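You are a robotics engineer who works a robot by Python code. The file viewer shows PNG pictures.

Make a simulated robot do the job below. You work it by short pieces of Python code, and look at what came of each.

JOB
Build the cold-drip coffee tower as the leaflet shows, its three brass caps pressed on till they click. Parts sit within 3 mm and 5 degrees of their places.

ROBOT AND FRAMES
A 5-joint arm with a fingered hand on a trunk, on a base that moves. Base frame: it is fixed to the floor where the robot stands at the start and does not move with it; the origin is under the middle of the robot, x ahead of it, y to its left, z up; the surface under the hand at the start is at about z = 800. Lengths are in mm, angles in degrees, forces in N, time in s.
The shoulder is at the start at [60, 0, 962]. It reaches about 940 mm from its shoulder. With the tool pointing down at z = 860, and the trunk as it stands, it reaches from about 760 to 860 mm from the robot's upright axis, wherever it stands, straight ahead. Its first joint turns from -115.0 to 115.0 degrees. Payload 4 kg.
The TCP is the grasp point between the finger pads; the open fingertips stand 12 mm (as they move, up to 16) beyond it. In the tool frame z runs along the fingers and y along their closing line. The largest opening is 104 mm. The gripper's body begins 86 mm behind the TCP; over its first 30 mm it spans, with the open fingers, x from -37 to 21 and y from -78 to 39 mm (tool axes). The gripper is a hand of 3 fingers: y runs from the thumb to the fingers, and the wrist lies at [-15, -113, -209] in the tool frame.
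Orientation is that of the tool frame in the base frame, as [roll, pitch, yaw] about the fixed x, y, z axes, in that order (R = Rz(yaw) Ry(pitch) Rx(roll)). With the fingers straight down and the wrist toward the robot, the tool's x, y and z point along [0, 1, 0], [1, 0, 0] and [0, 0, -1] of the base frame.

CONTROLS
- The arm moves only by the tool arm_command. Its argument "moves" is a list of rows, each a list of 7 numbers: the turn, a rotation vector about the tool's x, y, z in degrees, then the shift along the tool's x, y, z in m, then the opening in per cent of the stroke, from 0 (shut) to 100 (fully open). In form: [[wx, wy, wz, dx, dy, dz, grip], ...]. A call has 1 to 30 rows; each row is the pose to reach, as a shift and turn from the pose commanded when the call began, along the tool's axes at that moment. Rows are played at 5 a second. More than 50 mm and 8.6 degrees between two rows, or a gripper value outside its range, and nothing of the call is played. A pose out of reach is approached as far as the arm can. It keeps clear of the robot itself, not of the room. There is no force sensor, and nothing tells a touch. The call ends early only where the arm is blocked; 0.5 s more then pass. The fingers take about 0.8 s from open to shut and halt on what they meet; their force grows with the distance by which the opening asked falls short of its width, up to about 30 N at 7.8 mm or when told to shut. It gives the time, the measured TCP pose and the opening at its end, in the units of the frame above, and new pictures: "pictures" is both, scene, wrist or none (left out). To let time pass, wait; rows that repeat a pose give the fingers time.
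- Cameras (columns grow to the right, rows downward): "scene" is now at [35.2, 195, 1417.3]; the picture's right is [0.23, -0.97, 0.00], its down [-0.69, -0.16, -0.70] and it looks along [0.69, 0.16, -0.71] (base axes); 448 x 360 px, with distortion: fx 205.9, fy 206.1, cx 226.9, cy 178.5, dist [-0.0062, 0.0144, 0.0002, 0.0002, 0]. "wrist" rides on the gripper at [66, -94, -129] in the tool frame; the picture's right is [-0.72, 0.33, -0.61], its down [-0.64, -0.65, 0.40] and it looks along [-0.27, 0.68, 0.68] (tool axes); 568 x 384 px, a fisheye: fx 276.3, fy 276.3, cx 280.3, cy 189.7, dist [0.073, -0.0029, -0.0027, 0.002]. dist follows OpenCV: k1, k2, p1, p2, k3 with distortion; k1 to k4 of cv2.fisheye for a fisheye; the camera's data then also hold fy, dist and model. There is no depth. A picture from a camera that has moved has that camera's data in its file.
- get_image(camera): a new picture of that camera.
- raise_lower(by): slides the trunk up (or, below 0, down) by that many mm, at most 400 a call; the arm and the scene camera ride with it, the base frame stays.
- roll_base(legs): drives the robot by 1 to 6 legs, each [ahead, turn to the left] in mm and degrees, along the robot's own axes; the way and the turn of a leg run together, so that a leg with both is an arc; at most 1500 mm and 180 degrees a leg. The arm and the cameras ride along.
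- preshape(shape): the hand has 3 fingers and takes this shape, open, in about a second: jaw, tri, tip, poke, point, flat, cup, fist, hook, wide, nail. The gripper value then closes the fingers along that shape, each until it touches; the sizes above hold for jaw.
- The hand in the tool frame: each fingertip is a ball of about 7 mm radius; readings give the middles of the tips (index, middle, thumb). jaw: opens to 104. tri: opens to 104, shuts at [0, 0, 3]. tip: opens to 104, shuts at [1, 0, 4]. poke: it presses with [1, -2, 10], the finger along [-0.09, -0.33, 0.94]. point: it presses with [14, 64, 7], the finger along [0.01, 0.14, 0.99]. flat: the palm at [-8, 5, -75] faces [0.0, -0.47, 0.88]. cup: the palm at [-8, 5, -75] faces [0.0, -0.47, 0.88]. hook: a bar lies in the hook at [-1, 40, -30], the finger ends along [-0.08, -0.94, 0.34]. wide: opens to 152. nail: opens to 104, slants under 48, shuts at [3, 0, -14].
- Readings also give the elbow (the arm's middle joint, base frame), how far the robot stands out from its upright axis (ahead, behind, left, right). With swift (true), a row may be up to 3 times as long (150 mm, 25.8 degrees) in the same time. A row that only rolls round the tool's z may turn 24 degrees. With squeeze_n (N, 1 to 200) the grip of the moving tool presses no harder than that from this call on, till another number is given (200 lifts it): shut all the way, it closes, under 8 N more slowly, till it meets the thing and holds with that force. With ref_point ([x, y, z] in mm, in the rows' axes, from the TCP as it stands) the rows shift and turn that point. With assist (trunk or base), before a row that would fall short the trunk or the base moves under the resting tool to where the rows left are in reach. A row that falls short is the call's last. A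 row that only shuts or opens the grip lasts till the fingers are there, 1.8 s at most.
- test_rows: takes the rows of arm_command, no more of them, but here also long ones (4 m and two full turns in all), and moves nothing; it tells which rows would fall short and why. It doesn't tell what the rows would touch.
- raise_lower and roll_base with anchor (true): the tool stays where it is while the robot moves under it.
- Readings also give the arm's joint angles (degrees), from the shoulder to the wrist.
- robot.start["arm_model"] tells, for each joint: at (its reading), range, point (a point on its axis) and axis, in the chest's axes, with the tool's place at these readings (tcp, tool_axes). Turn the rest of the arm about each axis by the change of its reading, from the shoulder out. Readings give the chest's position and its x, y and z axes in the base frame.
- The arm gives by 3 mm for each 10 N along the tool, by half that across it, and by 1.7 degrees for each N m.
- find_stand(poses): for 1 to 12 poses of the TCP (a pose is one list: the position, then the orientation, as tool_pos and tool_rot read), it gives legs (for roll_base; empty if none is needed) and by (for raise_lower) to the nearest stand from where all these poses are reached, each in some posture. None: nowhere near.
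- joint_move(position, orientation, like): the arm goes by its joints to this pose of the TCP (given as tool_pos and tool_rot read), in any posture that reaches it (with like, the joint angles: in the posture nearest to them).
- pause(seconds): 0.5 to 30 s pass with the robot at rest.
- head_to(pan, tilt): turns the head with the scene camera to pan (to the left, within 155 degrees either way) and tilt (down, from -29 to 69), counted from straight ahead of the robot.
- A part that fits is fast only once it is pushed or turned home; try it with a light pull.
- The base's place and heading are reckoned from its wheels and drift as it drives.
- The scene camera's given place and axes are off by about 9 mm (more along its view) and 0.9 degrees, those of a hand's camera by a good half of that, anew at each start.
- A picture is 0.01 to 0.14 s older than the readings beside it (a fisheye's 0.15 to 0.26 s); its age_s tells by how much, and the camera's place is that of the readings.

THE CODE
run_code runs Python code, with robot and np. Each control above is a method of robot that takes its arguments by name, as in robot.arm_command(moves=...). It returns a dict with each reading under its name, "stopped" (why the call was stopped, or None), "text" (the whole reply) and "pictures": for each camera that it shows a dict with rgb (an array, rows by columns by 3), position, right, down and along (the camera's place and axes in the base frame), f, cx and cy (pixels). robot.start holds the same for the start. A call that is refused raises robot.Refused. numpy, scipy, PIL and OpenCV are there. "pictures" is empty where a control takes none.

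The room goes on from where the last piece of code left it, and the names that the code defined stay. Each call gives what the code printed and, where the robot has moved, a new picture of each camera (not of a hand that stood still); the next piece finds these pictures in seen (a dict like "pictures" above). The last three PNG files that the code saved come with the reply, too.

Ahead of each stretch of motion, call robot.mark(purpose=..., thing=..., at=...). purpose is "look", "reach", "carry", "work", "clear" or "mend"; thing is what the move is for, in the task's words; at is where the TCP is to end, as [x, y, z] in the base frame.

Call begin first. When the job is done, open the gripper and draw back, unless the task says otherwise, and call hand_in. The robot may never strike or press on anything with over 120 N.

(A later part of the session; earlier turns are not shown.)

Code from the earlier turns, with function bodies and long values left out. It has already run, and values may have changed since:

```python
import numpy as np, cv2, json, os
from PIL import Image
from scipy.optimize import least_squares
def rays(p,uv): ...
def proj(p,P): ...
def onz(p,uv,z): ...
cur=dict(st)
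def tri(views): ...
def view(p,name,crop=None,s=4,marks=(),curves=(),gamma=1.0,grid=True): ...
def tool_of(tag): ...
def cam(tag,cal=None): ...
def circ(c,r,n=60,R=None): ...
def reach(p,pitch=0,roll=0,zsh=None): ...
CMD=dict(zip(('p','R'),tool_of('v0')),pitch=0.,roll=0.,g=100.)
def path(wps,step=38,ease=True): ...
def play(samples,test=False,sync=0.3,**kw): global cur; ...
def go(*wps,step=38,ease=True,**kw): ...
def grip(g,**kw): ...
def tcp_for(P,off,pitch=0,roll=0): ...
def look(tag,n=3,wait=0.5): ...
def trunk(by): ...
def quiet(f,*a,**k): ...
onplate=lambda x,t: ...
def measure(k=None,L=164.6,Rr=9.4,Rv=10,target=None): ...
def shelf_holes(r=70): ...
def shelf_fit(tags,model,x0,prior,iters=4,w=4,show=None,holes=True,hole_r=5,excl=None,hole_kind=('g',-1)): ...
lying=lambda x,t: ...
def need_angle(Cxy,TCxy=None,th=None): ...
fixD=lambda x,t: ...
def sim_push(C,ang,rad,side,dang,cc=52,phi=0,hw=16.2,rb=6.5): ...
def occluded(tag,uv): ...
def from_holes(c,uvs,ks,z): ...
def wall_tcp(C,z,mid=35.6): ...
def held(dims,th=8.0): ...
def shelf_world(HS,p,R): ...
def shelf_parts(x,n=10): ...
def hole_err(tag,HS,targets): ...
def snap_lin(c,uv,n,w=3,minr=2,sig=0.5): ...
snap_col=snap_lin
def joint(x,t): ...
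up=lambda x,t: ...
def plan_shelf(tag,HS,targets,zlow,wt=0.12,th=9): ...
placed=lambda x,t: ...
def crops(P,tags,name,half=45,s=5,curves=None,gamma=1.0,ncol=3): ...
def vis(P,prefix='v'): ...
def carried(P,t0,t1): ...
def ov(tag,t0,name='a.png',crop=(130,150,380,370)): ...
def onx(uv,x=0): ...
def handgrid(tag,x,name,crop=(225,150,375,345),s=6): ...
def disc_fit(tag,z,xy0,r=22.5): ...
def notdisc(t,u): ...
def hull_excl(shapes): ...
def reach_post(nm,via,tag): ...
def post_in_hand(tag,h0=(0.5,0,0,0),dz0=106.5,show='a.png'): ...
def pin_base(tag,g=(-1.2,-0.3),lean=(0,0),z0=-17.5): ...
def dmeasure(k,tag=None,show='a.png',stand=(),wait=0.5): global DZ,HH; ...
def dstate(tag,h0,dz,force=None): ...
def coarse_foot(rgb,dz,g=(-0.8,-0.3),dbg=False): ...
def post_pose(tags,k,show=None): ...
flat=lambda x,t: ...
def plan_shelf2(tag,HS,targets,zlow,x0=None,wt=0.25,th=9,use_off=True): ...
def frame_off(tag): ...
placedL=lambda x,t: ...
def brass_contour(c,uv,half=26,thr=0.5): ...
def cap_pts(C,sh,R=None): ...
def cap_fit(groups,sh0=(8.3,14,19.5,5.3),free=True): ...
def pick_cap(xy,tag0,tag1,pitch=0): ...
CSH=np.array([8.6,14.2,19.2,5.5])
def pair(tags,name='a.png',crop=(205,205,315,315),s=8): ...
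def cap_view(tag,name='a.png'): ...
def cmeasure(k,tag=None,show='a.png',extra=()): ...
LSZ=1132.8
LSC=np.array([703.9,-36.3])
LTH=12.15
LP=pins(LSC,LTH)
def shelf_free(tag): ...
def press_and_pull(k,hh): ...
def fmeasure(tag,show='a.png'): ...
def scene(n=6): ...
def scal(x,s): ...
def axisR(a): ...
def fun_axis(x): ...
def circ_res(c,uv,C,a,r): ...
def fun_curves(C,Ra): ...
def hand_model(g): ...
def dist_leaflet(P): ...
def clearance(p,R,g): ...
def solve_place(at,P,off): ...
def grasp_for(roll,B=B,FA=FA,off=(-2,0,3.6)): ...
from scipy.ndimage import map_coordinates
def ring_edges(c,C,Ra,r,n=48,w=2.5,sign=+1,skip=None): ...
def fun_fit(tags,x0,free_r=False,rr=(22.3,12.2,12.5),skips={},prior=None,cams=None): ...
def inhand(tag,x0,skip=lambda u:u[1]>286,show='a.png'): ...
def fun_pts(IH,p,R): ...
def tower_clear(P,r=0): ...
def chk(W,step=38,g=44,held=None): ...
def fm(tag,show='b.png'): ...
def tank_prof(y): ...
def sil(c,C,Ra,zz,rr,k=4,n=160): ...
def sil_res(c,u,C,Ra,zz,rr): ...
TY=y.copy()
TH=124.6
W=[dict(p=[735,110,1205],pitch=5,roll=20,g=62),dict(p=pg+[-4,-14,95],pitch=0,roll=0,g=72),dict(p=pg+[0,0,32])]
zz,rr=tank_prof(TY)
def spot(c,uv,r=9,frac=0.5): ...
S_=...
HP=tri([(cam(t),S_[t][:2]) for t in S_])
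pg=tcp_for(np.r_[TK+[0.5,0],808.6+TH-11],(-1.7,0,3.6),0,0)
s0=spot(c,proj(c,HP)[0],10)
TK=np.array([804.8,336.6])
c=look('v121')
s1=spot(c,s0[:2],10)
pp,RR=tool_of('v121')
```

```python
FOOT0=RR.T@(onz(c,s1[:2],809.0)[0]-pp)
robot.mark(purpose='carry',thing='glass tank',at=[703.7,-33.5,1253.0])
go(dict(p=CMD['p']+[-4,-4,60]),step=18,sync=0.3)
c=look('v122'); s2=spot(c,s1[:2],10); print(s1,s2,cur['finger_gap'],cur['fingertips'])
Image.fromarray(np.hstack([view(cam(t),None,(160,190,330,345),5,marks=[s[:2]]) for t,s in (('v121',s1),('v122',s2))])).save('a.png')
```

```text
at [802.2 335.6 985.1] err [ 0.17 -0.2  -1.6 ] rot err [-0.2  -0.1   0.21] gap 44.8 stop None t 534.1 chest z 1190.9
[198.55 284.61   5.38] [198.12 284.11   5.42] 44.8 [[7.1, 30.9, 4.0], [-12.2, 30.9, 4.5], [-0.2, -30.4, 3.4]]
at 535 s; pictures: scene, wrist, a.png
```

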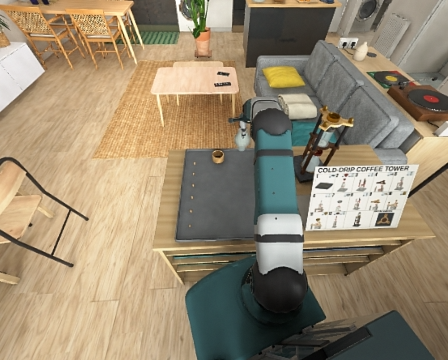

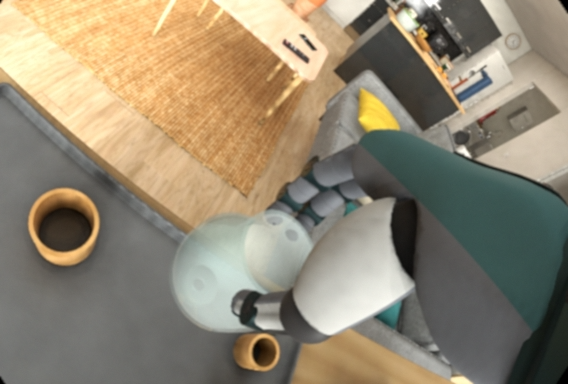

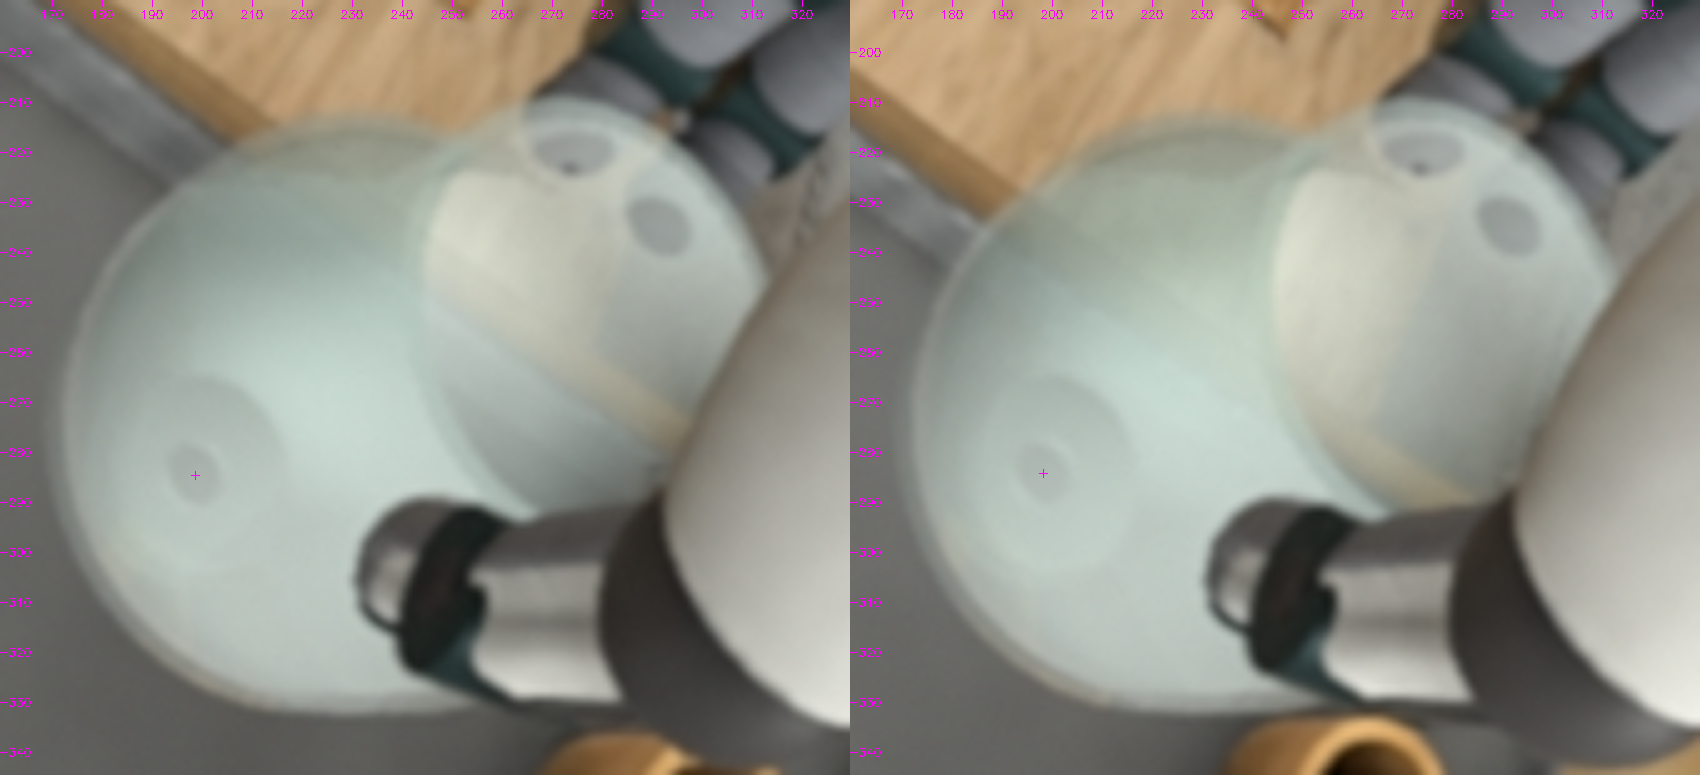

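```python
def foot_tool(tag,s,zt=None):
    c=cam(tag); p,R=tool_of(tag); o=R.T@(c['position']-p); d=R.T@rays(c,s[:2])[0]; return o+d*((zt or FOOT0[2])-o[2])/d[2]
FT=foot_tool('v122',s2); print(FOOT0,FT)
trunk(150)
ph=tcp_for(np.r_[LSC,1170.0],FT,0,0)
def tank_pts(p,R):
    b=p+R@FT; return np.vstack([circ(b+[0,0,z],r+1.5,24) for z,r in zip(zz[::6],rr[::6])])
W=[dict(p=[775,200,1275]),dict(p=ph+[10,40,16]),dict(p=ph)]
chk(W,step=30,held=tank_pts)
play(path(W,30),test=True)
```

```text
[ -1.78   0.83 115.08] [ -1.2    0.99 115.08]
trunk [802.3, 336.2, 1134.6] [ 0.22  0.46 -1.62] [5.7, 315.7, 1341.8] None
[ 800.7  328.9 1142.5    0.     0.    34. ] leaf 369.0 hand-tower (293.9, 267.9) held-tower (289.1, 245.8) reach 626.0
[ 798.   315.2 1156.6    0.     0.    34. ] leaf 362.0 hand-tower (287.2, 261.7) held-tower (275.5, 231.9) reach 624.0
[ 793.9  294.6 1177.7    0.     0.    34. ] leaf 354.0 hand-tower (278.6, 246.8) held-tower (255.1, 210.9) reach 622.0
[ 789.8  274.1 1198.8    0.     0.    34. ] leaf 348.0 hand-tower (263.6, 230.9) held-tower (234.9, 190.6) reach 621.0
[ 785.7  253.5 1220.     0.     0.    34. ] leaf 344.0 hand-tower (250.0, 217.2) held-tower (215.4, 172.3) reach 622.0
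[ 781.6  232.9 1241.1    0.     0.    34. ] leaf 342.0 hand-tower (237.6, 206.9) held-tower (197.8, 156.9) reach 624.0
[ 777.5  212.4 1262.3    0.     0.    34. ] leaf 343.0 hand-tower (226.1, 200.5) held-tower (183.2, 144.5) reach 627.0
[ 771.3  188.6 1276.1    0.     0.    34. ] leaf 338.0 hand-tower (211.0, 190.5) held-tower (164.8, 127.6) reach 628.0
[ 762.6  160.6 1280.3    0.     0.    34. ] leaf 326.0 hand-tower (189.3, 173.7) held-tower (140.7, 100.4) reach 627.0
[ 753.7  132.4 1284.     0.     0.    34. ] leaf 317.0 hand-tower (169.8, 160.3) held-tower (118.1, 74.8) reach 627.0
[ 744.9  104.3 1287.8    0.     0.    34. ] leaf 309.0 hand-tower (153.9, 151.9) held-tower (93.1, 53.7) reach 628.0
[ 736.    76.1 1291.6    0.     0.    34. ] leaf 304.0 hand-tower (142.8, 149.1) held-tower (70.0, 44.2) reach 630.0
[ 727.1   47.9 1295.4    0.     0.    34. ] leaf 300.0 hand-tower (137.3, 151.8) held-tower (51.7, 47.5) reach 633.0
[ 718.3   19.7 1299.     0.     0.    34. ] leaf 296.0 hand-tower (137.4, 155.4) held-tower (42.1, 51.1) reach 637.0
[ 710.4   -7.8 1295.7    0.     0.    34. ] leaf 288.0 hand-tower (133.4, 152.1) held-tower (38.0, 47.8) reach 642.0
[ 705.9  -25.8 1288.7    0.     0.    34. ] leaf 280.0 hand-tower (127.3, 145.1) held-tower (38.2, 40.8) reach 645.0
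[ 703.7  -34.8 1285.1    0.     0.    34. ] leaf 275.0 hand-tower (124.9, 141.5) held-tower (40.5, 37.2) reach 646.0
every row is in reach
fingertips at the last pose, as now bent (base frame): [[734.0, -46.0, 1281.0], [725.0, -59.0, 1281.0], [678.0, -19.0, 1282.0]]
at 537 s; pictures: scene, wrist
```

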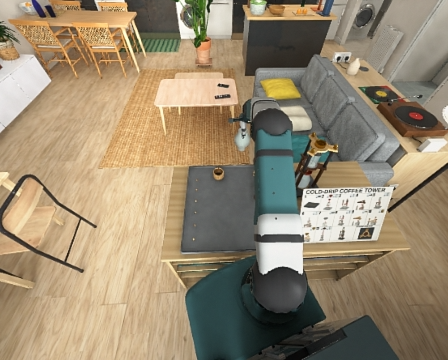

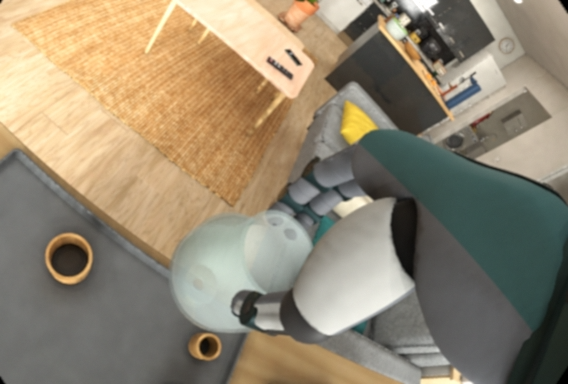

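```python
go(*W,step=28,sync=0.15)
c=look('v123'); s3=spot(c,s2[:2],10); print(s3,foot_tool('v123',s3),cur['finger_gap'],cur['fingertips'])
Pg=np.r_[LSC,LSZ]
view(c,'a.png',(110,190,320,384),6,gamma=1.0,curves=[proj(c,circ(Pg+[0,0,16],25.5)),proj(c,circ(Pg,43.8))]+[proj(c,cap_pts(np.r_[LP[j],LSZ],CSH)) for j in range(3)],marks=[s3[:2]])
view(c,'b.png',(110,190,320,384),6,gamma=1.0)
```

```text
at [ 704.3  -36.5 1284.2] err [ 0.63 -1.74 -0.88] rot err [0.19 0.12 0.09] gap 44.9 stop None t 541.1 chest z 1341.8
[197.61 284.65   5.41] [ -1.03   0.28 115.08] 44.9 [[7.5, 31.0, 4.3], [-11.4, 30.7, 4.1], [-0.2, -30.4, 3.4]]
at 542 s; pictures: scene, wrist, a.png, b.png
```

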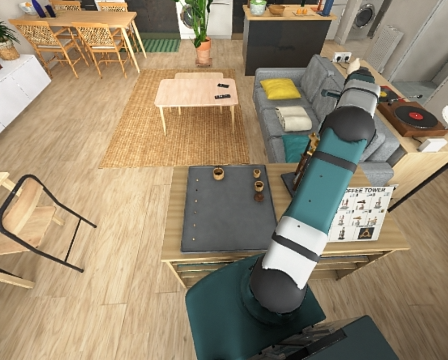

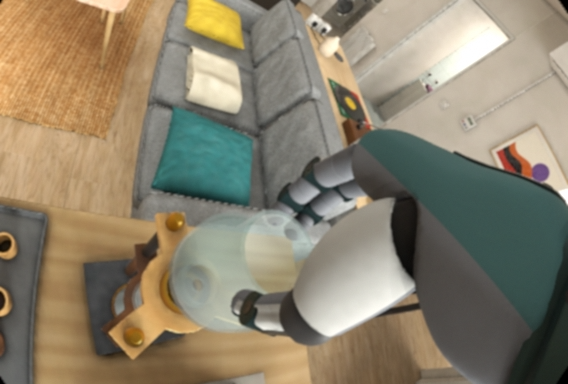

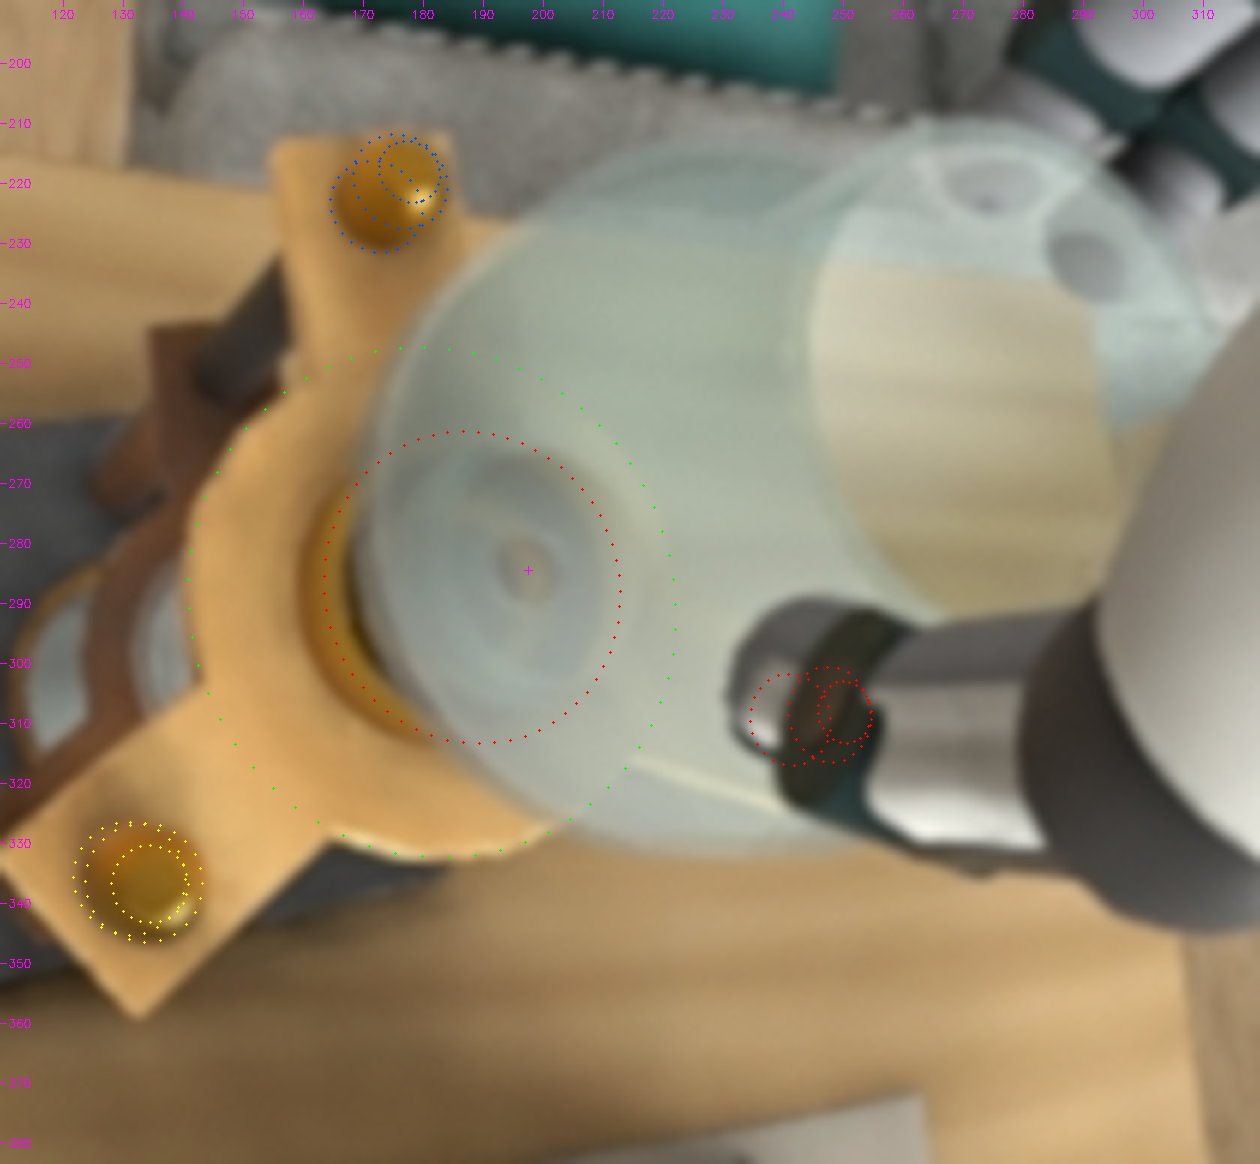

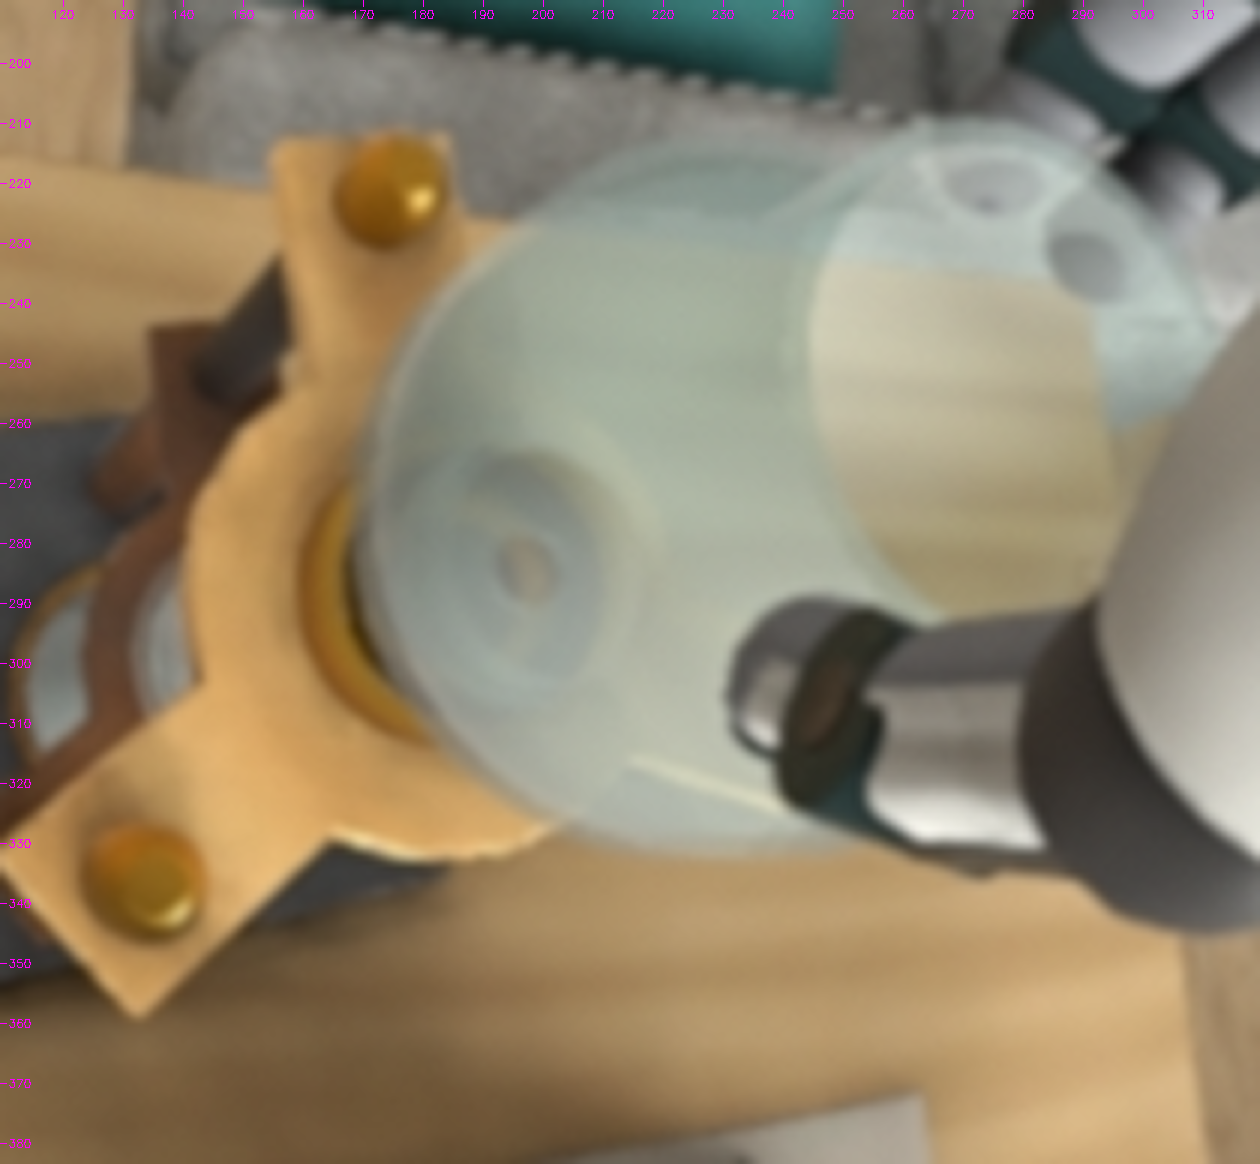

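```python
def tm(tag,s,show='a.png'):
    c=cam(tag); p,R=tool_of(tag); b=p+R@foot_tool(tag,s); n=p+R@np.array([-1.7,0.3,3.6]); a=(n-b)/np.linalg.norm(n-b)
    sh=[np.vstack([circ(b+z*a,r+2.5,24) for z,r in zip(zz[::3],rr[::3])]),np.vstack([circ(Pg,27),circ(Pg+[0,0,16],27)])]+[cap_pts(np.r_[LP[j],LSZ],CSH) for j in range(3)]
    x=quiet(shelf_fit,[tag],placedL,[*LSC,LSZ,LTH,0,0],np.array([3,3,1,0.5,0.5,0.5]),holes=False,excl=hull_excl(sh),w=3)
    print(tag,'foot',b.round(2),'axis',a.round(3),'shelf',x.round(2),shelf_fit.sd.round(2),'need',(x[:3]+[0,0,4.3]-b).round(2))
    view(c,show,(110,190,320,384),5,curves=[proj(c,circ(x[:3]+[0,0,16],22.2)),proj(c,circ(x[:3],43.8)),proj(c,circ(b,20.4))]+[proj(c,cap_pts(np.r_[np.array(LP[j])+x[:2]-LSC,x[2]],CSH)) for j in range(2)],marks=[s[:2]]); return x,b
xs,b=tm('v123',s3)
```

```text
v123 foot [ 703.56  -36.93 1170.05] axis [-0.   -0.01  1.  ] shelf [ 703.54  -36.44 1133.29   12.21    0.2     0.07] [0.14 0.14 0.59 0.13 0.47 0.44] need [ -0.02   0.5  -32.46]
at 542 s; pictures: a.png
```

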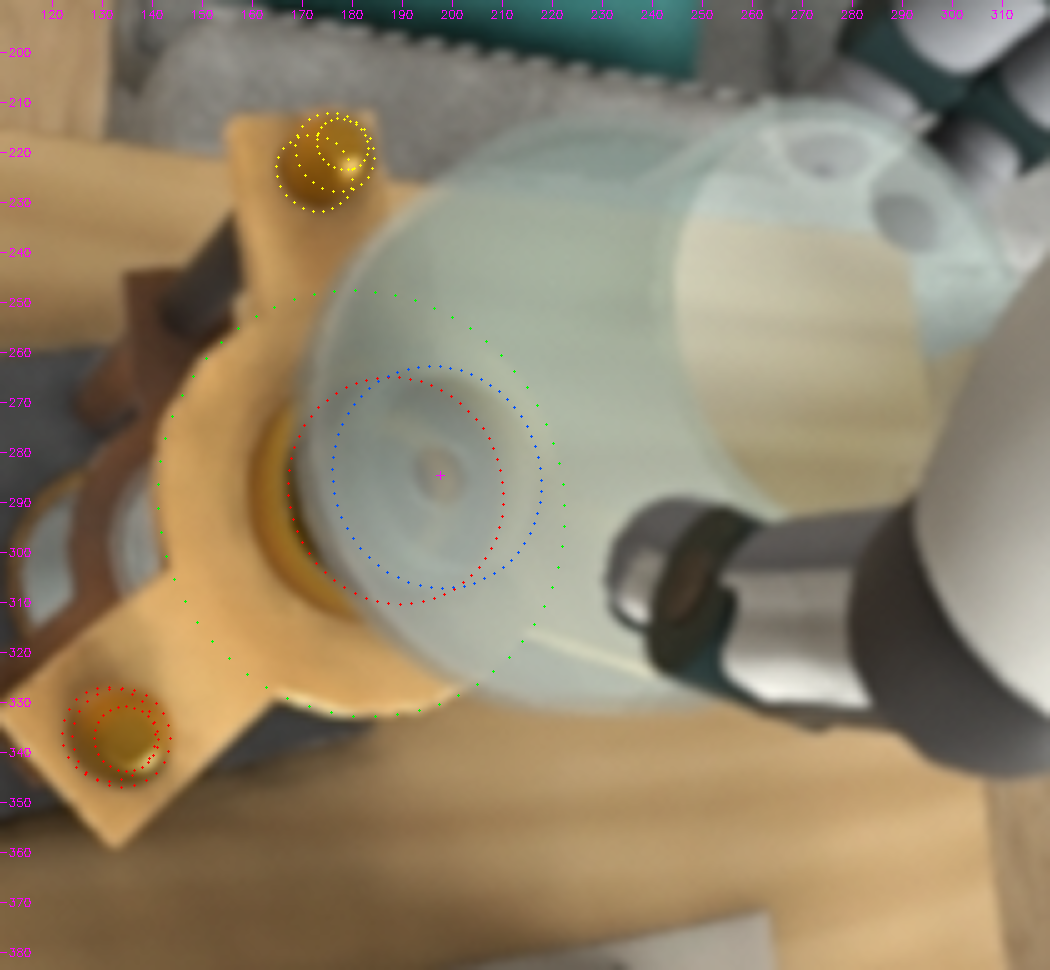

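```python
go(dict(p=CMD['p']+[0.3,0.7,-18]),step=9,sync=0)
c=look('v124'); s4=spot(c,s3[:2],10); print(s4,cur['finger_gap']); xs,b=tm('v124',s3 if np.linalg.norm(s4[:2]-s3[:2])>1.5 else s4)
```

```text
at [ 704.2  -34.  1265.2] err [ 0.14  0.32 -1.75] rot err [0.19 0.12 0.04] gap 44.9 stop None t 543.0 chest z 1341.8
[197.65 284.72   5.42] 44.9
v124 foot [ 702.8   -35.38 1151.73] axis [-0.   -0.01  1.  ] shelf [ 703.27  -35.23 1133.36   12.24    0.34    0.19] [0.14 0.14 0.57 0.13 0.47 0.44] need [  0.46   0.15 -14.07]
at 543 s; pictures: scene, wrist, a.png
```

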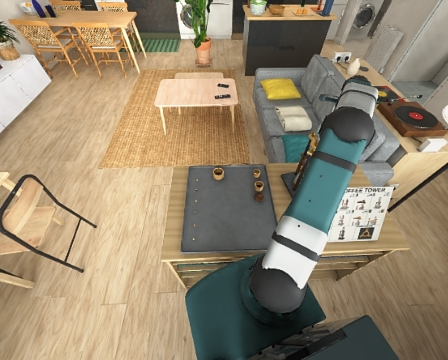

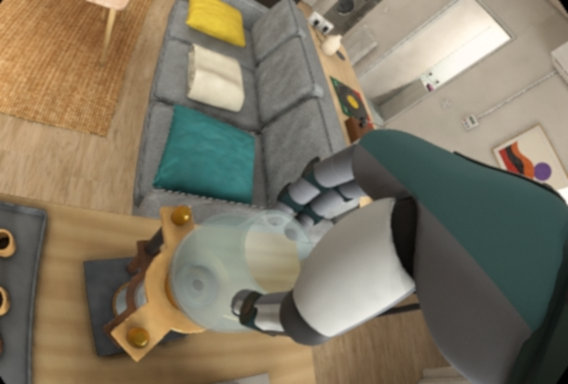

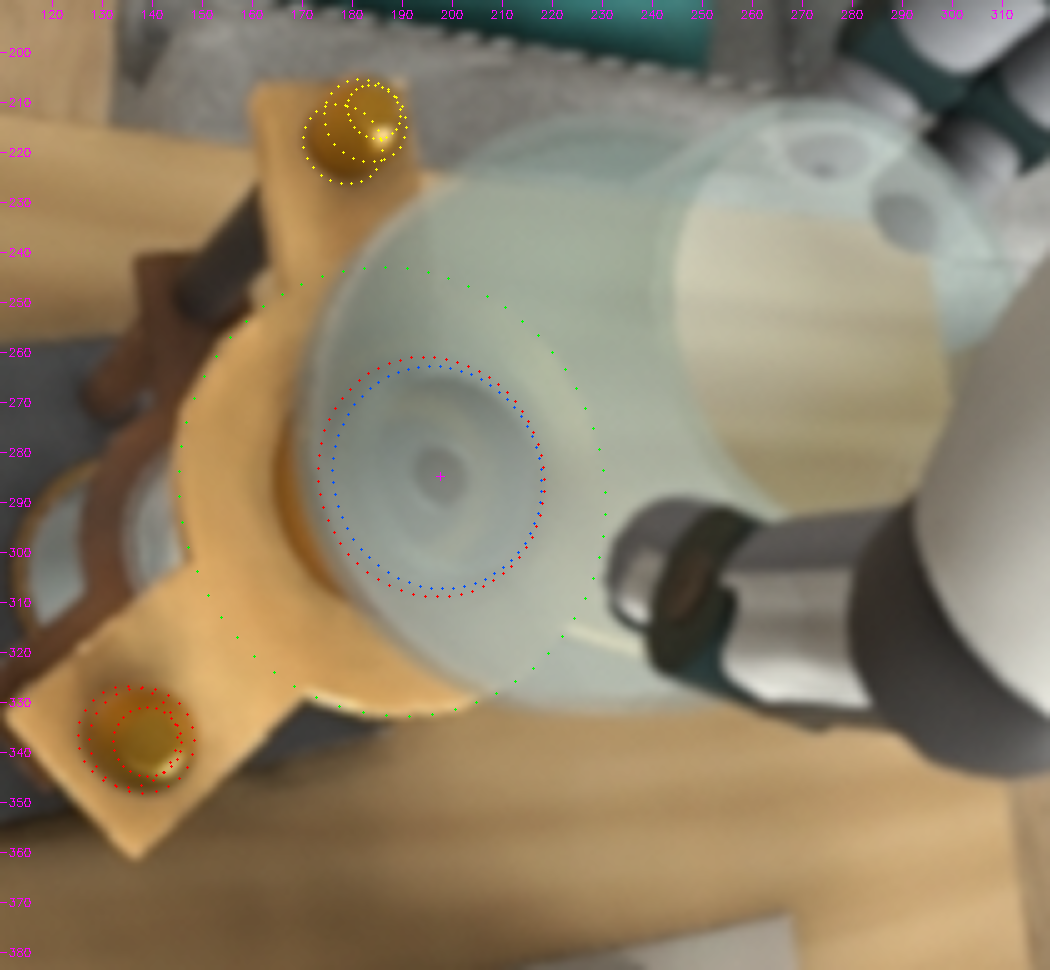

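```python
go(dict(p=CMD['p']+[0.7,0.2,-8]),step=4,sync=0)
c=look('v125'); s5=spot(c,s4[:2],10); print(s5,cur['finger_gap'],cur['fingertips']); xs,b=tm('v125',s5)
```

```text
at [ 704.8  -35.6 1259.9] err [ 0.04 -1.48  0.95] rot err [ 0.19  0.12 -0.  ] gap 44.9 stop None t 544.3 chest z 1341.8
[197.52 284.68   5.34] 44.9 [[7.5, 31.0, 4.3], [-11.4, 30.7, 4.1], [-0.2, -30.4, 3.4]]
v125 foot [ 703.24  -36.54 1145.76] axis [-0.   -0.01  1.  ] shelf [ 702.76  -36.2  1134.14   12.2     0.42    0.01] [0.14 0.14 0.56 0.13 0.47 0.43] need [-0.48  0.34 -7.31]
at 545 s; pictures: scene, wrist, a.png
```

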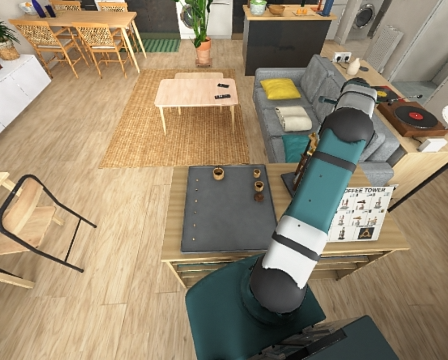

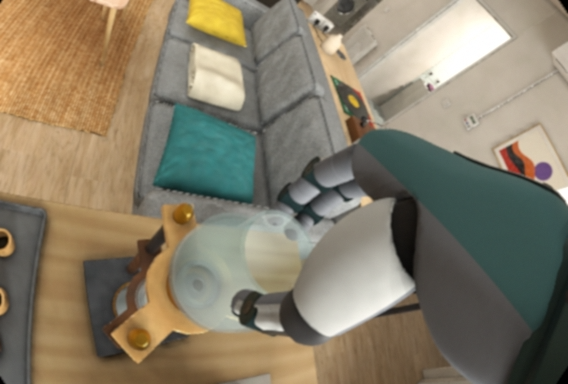

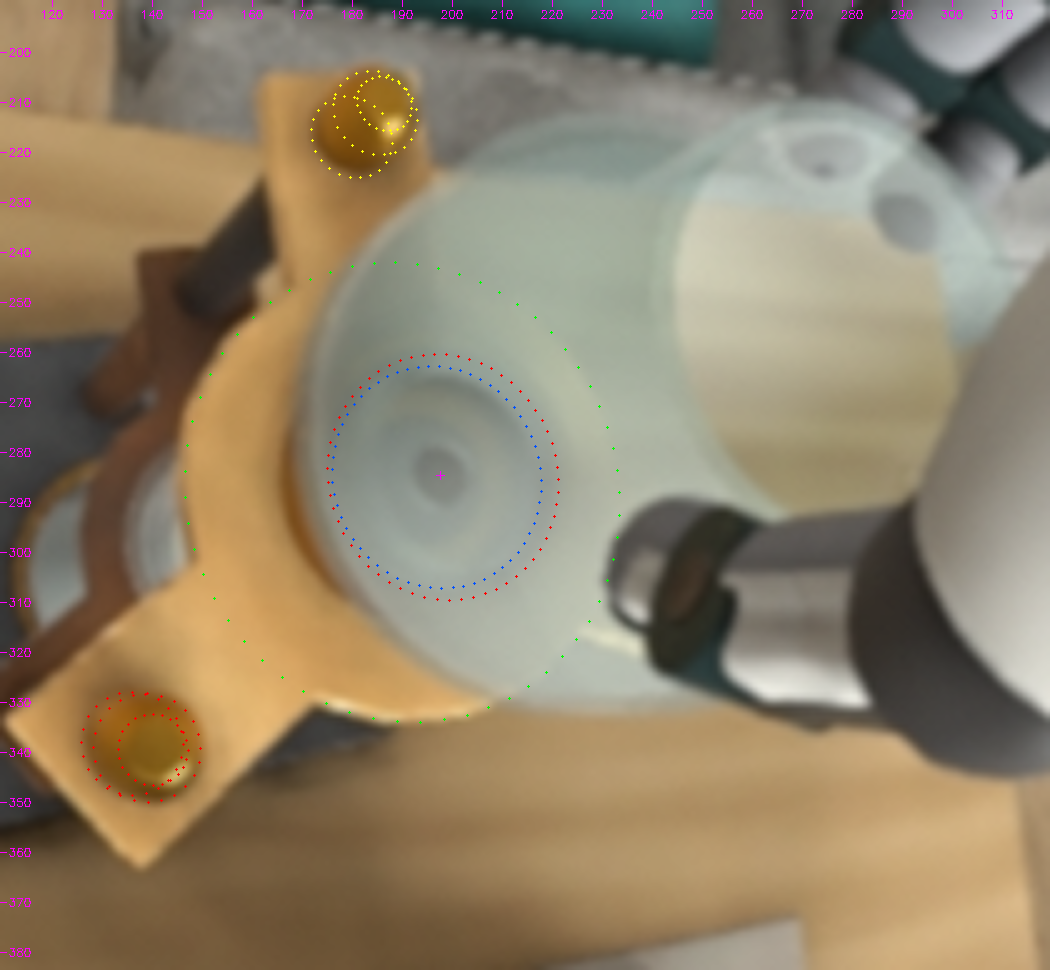

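```python
go(dict(p=CMD['p']+[-0.2,0.3,-8.5]),step=3,sync=0)
c=look('v126'); s6=spot(c,s5[:2],10); print(s6,cur['finger_gap'],cur['fingertips']); xs,b=tm('v126',s6)
```

```text
at [ 704.3  -34.8 1252.6] err [-0.26 -0.98  2.15] rot err [ 0.14  0.03 -0.11] gap 45.3 stop None t 545.6 chest z 1341.9
[198.32 285.16   5.41] 45.3 [[7.5, 31.0, 4.3], [-11.4, 30.7, 4.1], [-0.2, -30.4, 3.4]]
v126 foot [ 703.7   -35.82 1137.9 ] axis [-0. -0.  1.] shelf [ 702.9   -35.35 1133.12   12.13    0.25    0.3 ] [0.14 0.13 0.55 0.13 0.47 0.43] need [-0.8   0.47 -0.49]
at 546 s; pictures: scene, wrist, a.png
```

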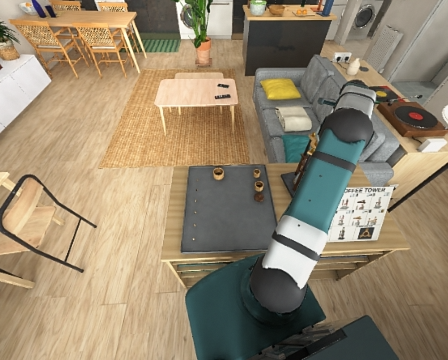

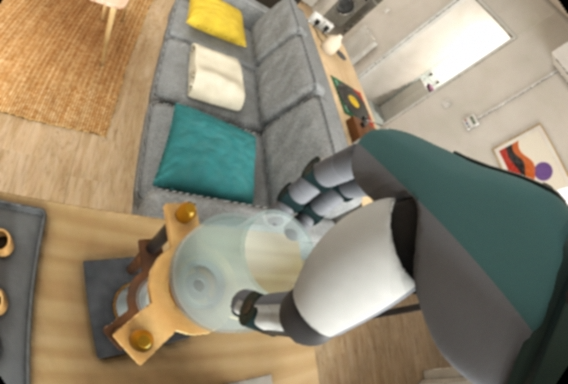

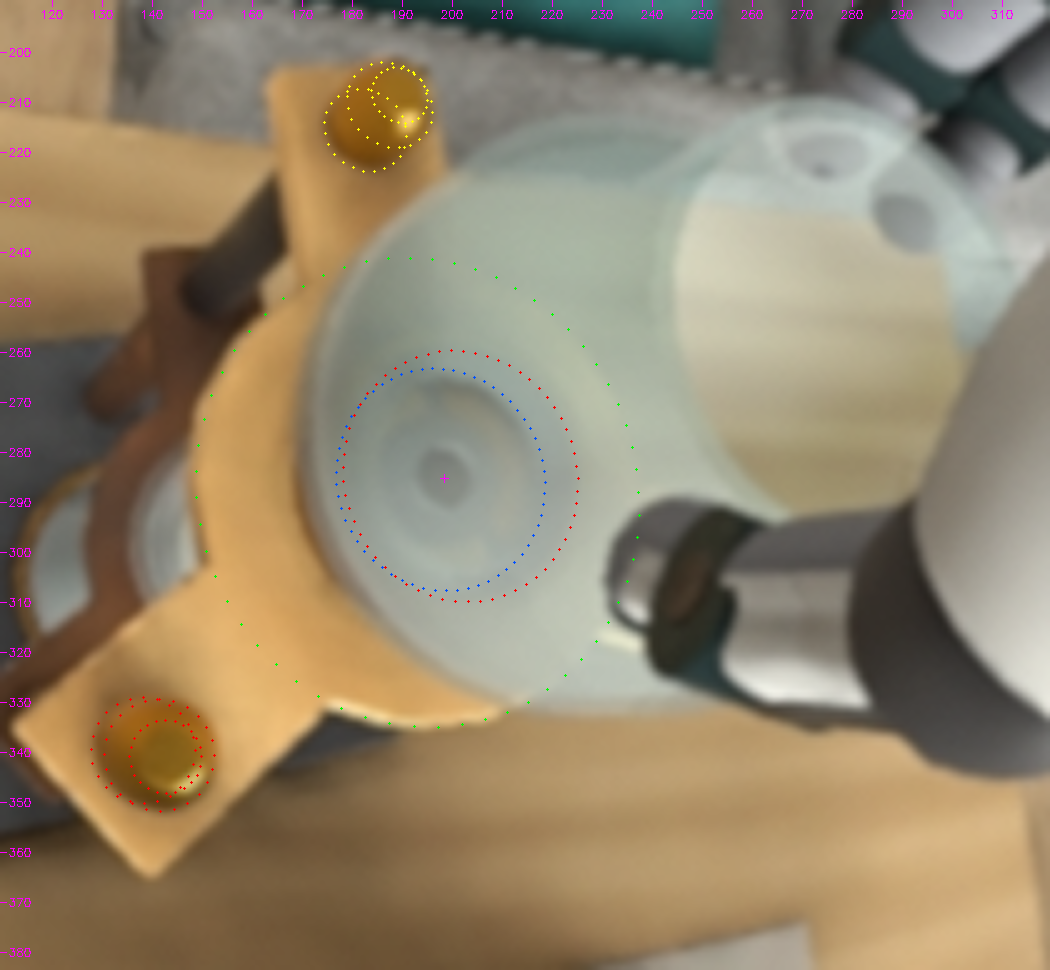

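```python
robot.mark(purpose='clear',thing='glass tank',at=[float(v) for v in CMD['p']+[0,0,45]])
grip(66,squeeze_n=200)
go(dict(p=CMD['p']+[0,0,45]),step=15,sync=0.3)
c=look('v127'); TB=np.array([703.6,-35.8,1137.9]); s7=spot(c,proj(c,TB)[0],9); print(s7,onz(c,s7[:2],1137.9))
view(c,'a.png',(110,190,320,384),6,curves=[sil(c,TB,np.eye(3),zz,rr)[0],proj(c,circ(TB+[0,0,TH],26.8)),proj(c,circ(Pg,43.8))]+[proj(c,cap_pts(np.r_[LP[j],LSZ],CSH)) for j in range(2)],marks=[s7[:2]])
crops(np.array([622,238,825.]),['v10','v11','v12','v108','v107','v112'],'b.png',52,6,gamma=0.7)
```

```text
gap 68.5 tips [[5.9, 42.4, 3.8], [-11.4, 41.9, 4.0], [-0.2, -42.9, 2.1]] pos [705.8, -34.8, 1249.9] [-179.8, 0.0, 59.0] None
at [ 704.3  -34.2 1294.3] err [-0.26 -0.38 -1.15] rot err [ 0.05  0.09 -0.01] gap 68.4 stop None t 548.7 chest z 1341.8
[183.74 289.33   4.87] [[ 704.42  -36.23 1137.9 ]]
at 549 s; pictures: scene, wrist, a.png, b.png
```

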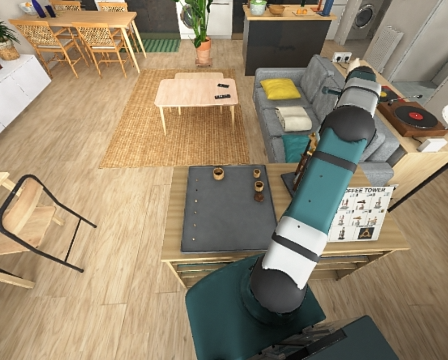

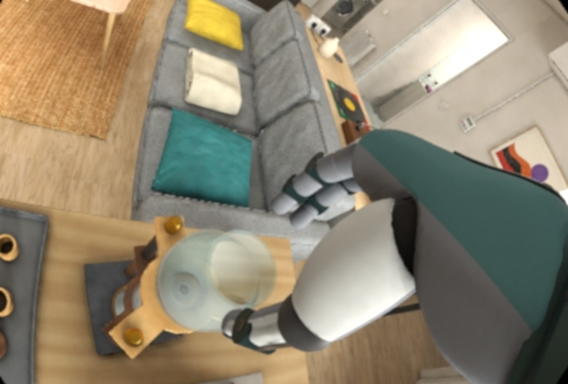

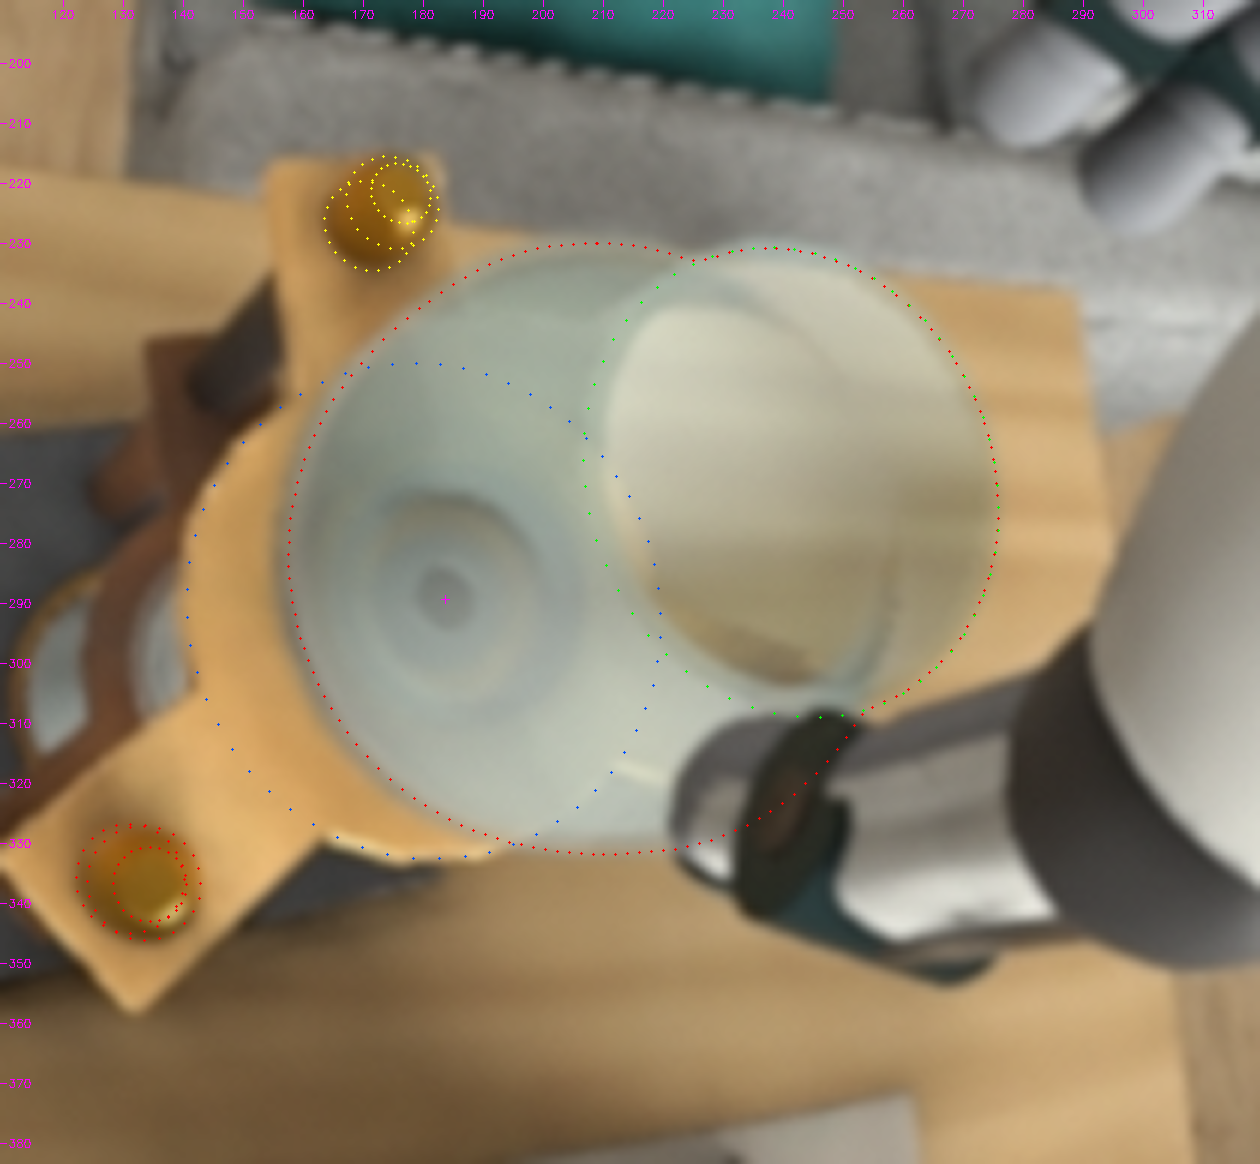

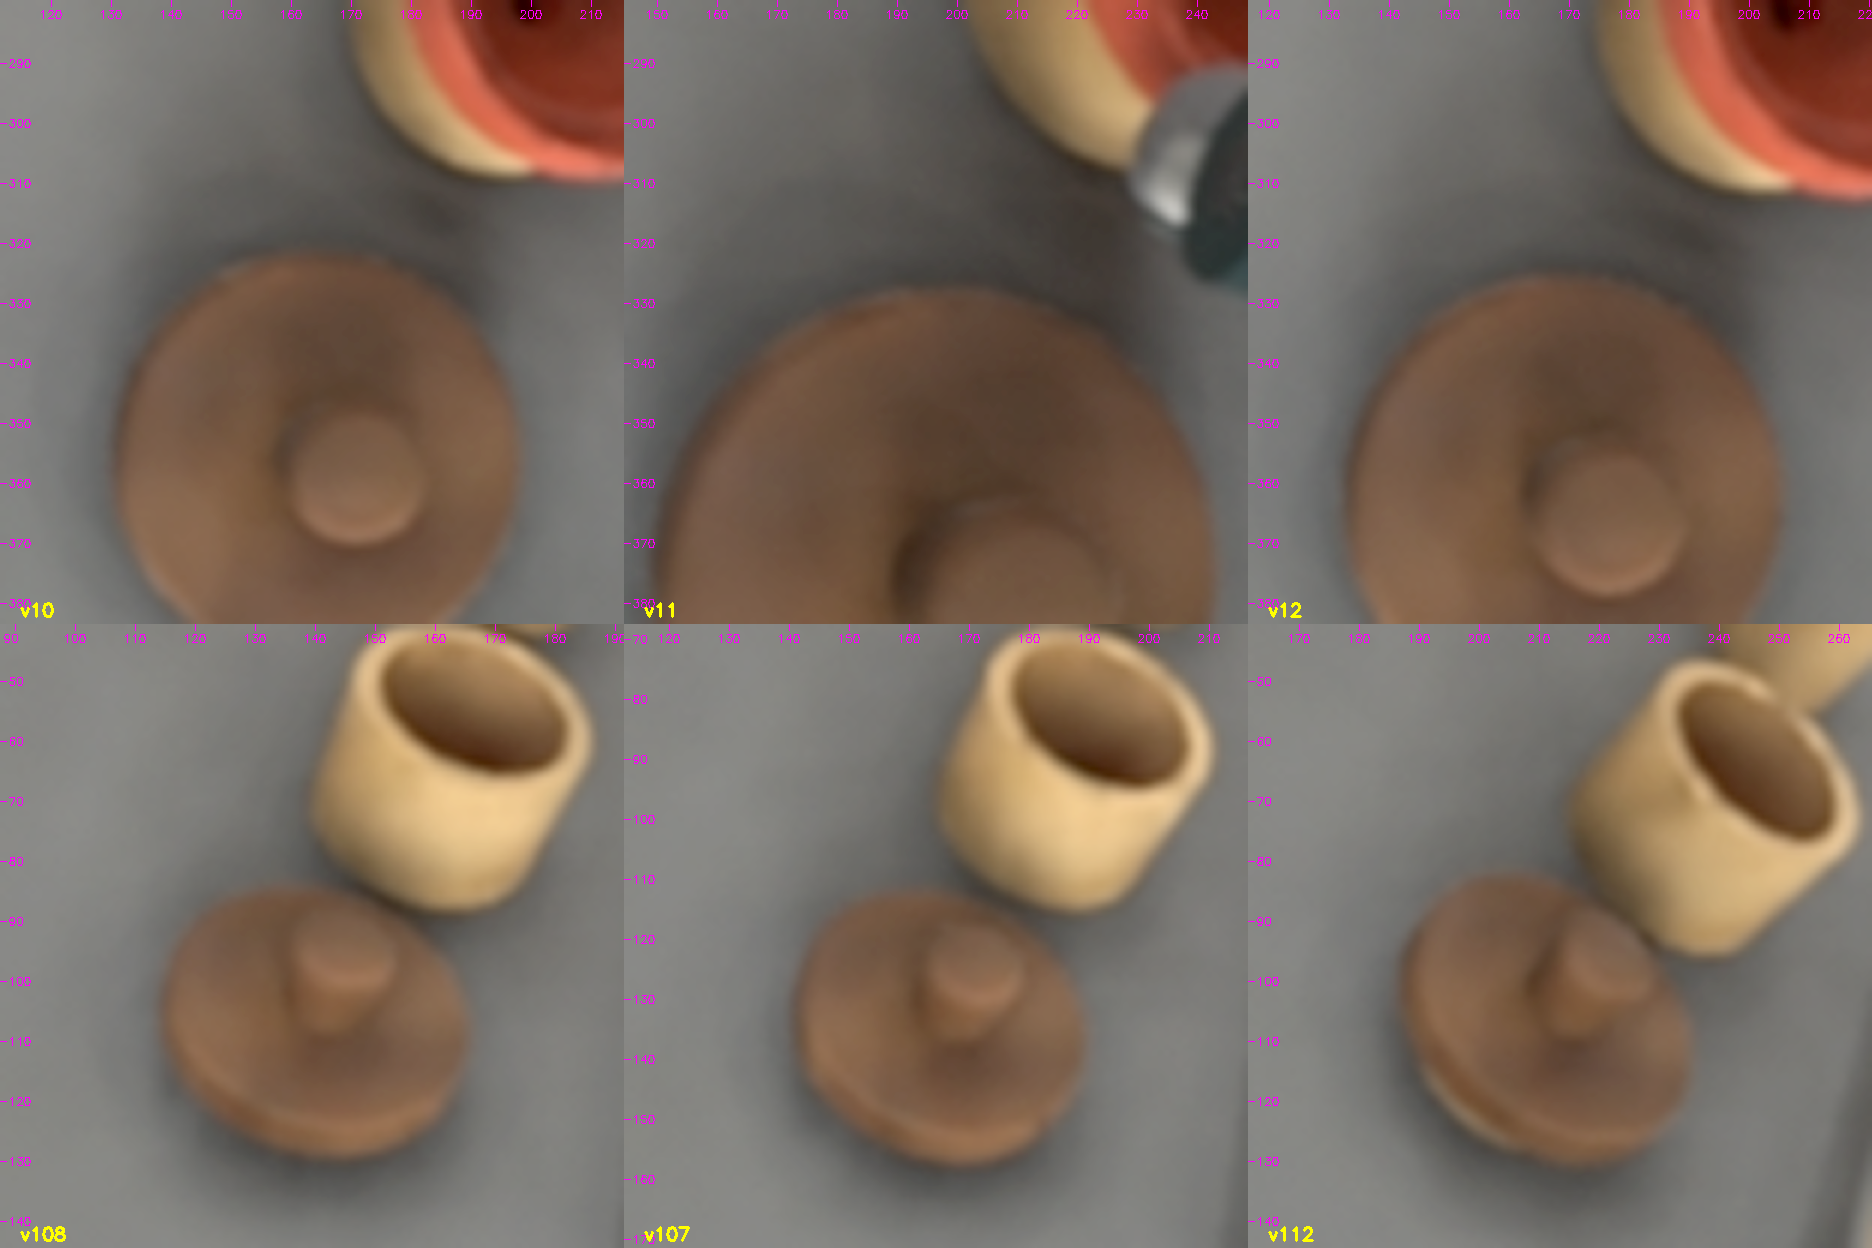

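```python
def px(t,X,Y,org,s=6):  # picked in b.png
    return None
def crop_org(t,P,half):
    m=proj(cam(t),np.array([P],float))[0]; x0,y0=int(m[0]-half),int(m[1]-half)
    return np.array([min(max(x0,0),568-2*half),min(max(y0,0),384-2*half)])
P0=np.array([622,238,825.]); cell={'v10':(0,0),'v11':(624,0),'v12':(1248,0),'v108':(0,624),'v107':(624,624),'v112':(1248,624)}
def U(t,pts): return (np.array(pts,float)-cell[t]+.5)/6-.5+crop_org(t,P0,52)
ktop={'v10':(357,478),'v12':(1610,524),'v108':(346,948),'v107':(976,965),'v112':(1608,955)}
KT=tri([(cam(t),U(t,ktop[t])) for t in ktop]); print(KT,[onz(cam(t),U(t,ktop[t]),KT[2])[0].round(1) for t in ktop])
def lid_prof(y):  # x,y,R,zb,zt
    return np.array([y[3],y[4]]),np.array([y[2],y[2]])
y0=np.array([KT[0],KT[1],29.5,816,822.]); y=y0.copy(); tags=['v10','v11','v12','v108','v107','v112']
for it in range(4):
    obs=[]
    for t in tags:
        c=cam(t); uv,n=sil(c,np.r_[y[:2],0],np.eye(3),np.linspace(y[3],y[4],5),np.full(5,y[2]),n=80); u,ok=snap_col(c,uv,n,3 if it<2 else 1.5); ok&=~occluded(t,u)&(u[:,1]<381)
        ok&=np.linalg.norm(u-proj(c,KT),axis=1)>13; obs.append((c,u[ok]))
    s=least_squares(lambda v:np.concatenate([sil_res(c,u,np.r_[v[:2],0],np.eye(3),*lid_prof(v)) for c,u in obs]),y,loss='soft_l1',f_scale=0.4); y=s.x
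print(y.round(2),np.std(s.fun)); LY=y.copy()
cv=[circ(np.r_[y[:2],y[3]],y[2]),circ(np.r_[y[:2],y[4]],y[2]),circ(KT,9,24),circ(np.r_[y[:2],808.6],23.5),circ(np.r_[y[:2],y[4]+2],7,20)]
crops(P0,['v10','v109','v12','v108','v107','v112'],'b.png',40,8,gamma=0.7,curves=cv)
```

```text
[609.   232.61 839.29] [array([609.1, 232.4, 839.3]), array([609. , 232.3, 839.3]), array([609.5, 232.8, 839.3]), array([607.9, 232.6, 839.3]), array([609.4, 233. , 839.3])]
[610.3  232.41  28.42 814.9  823.16] 0.5124078741766135
at 549 s; pictures: b.png
```

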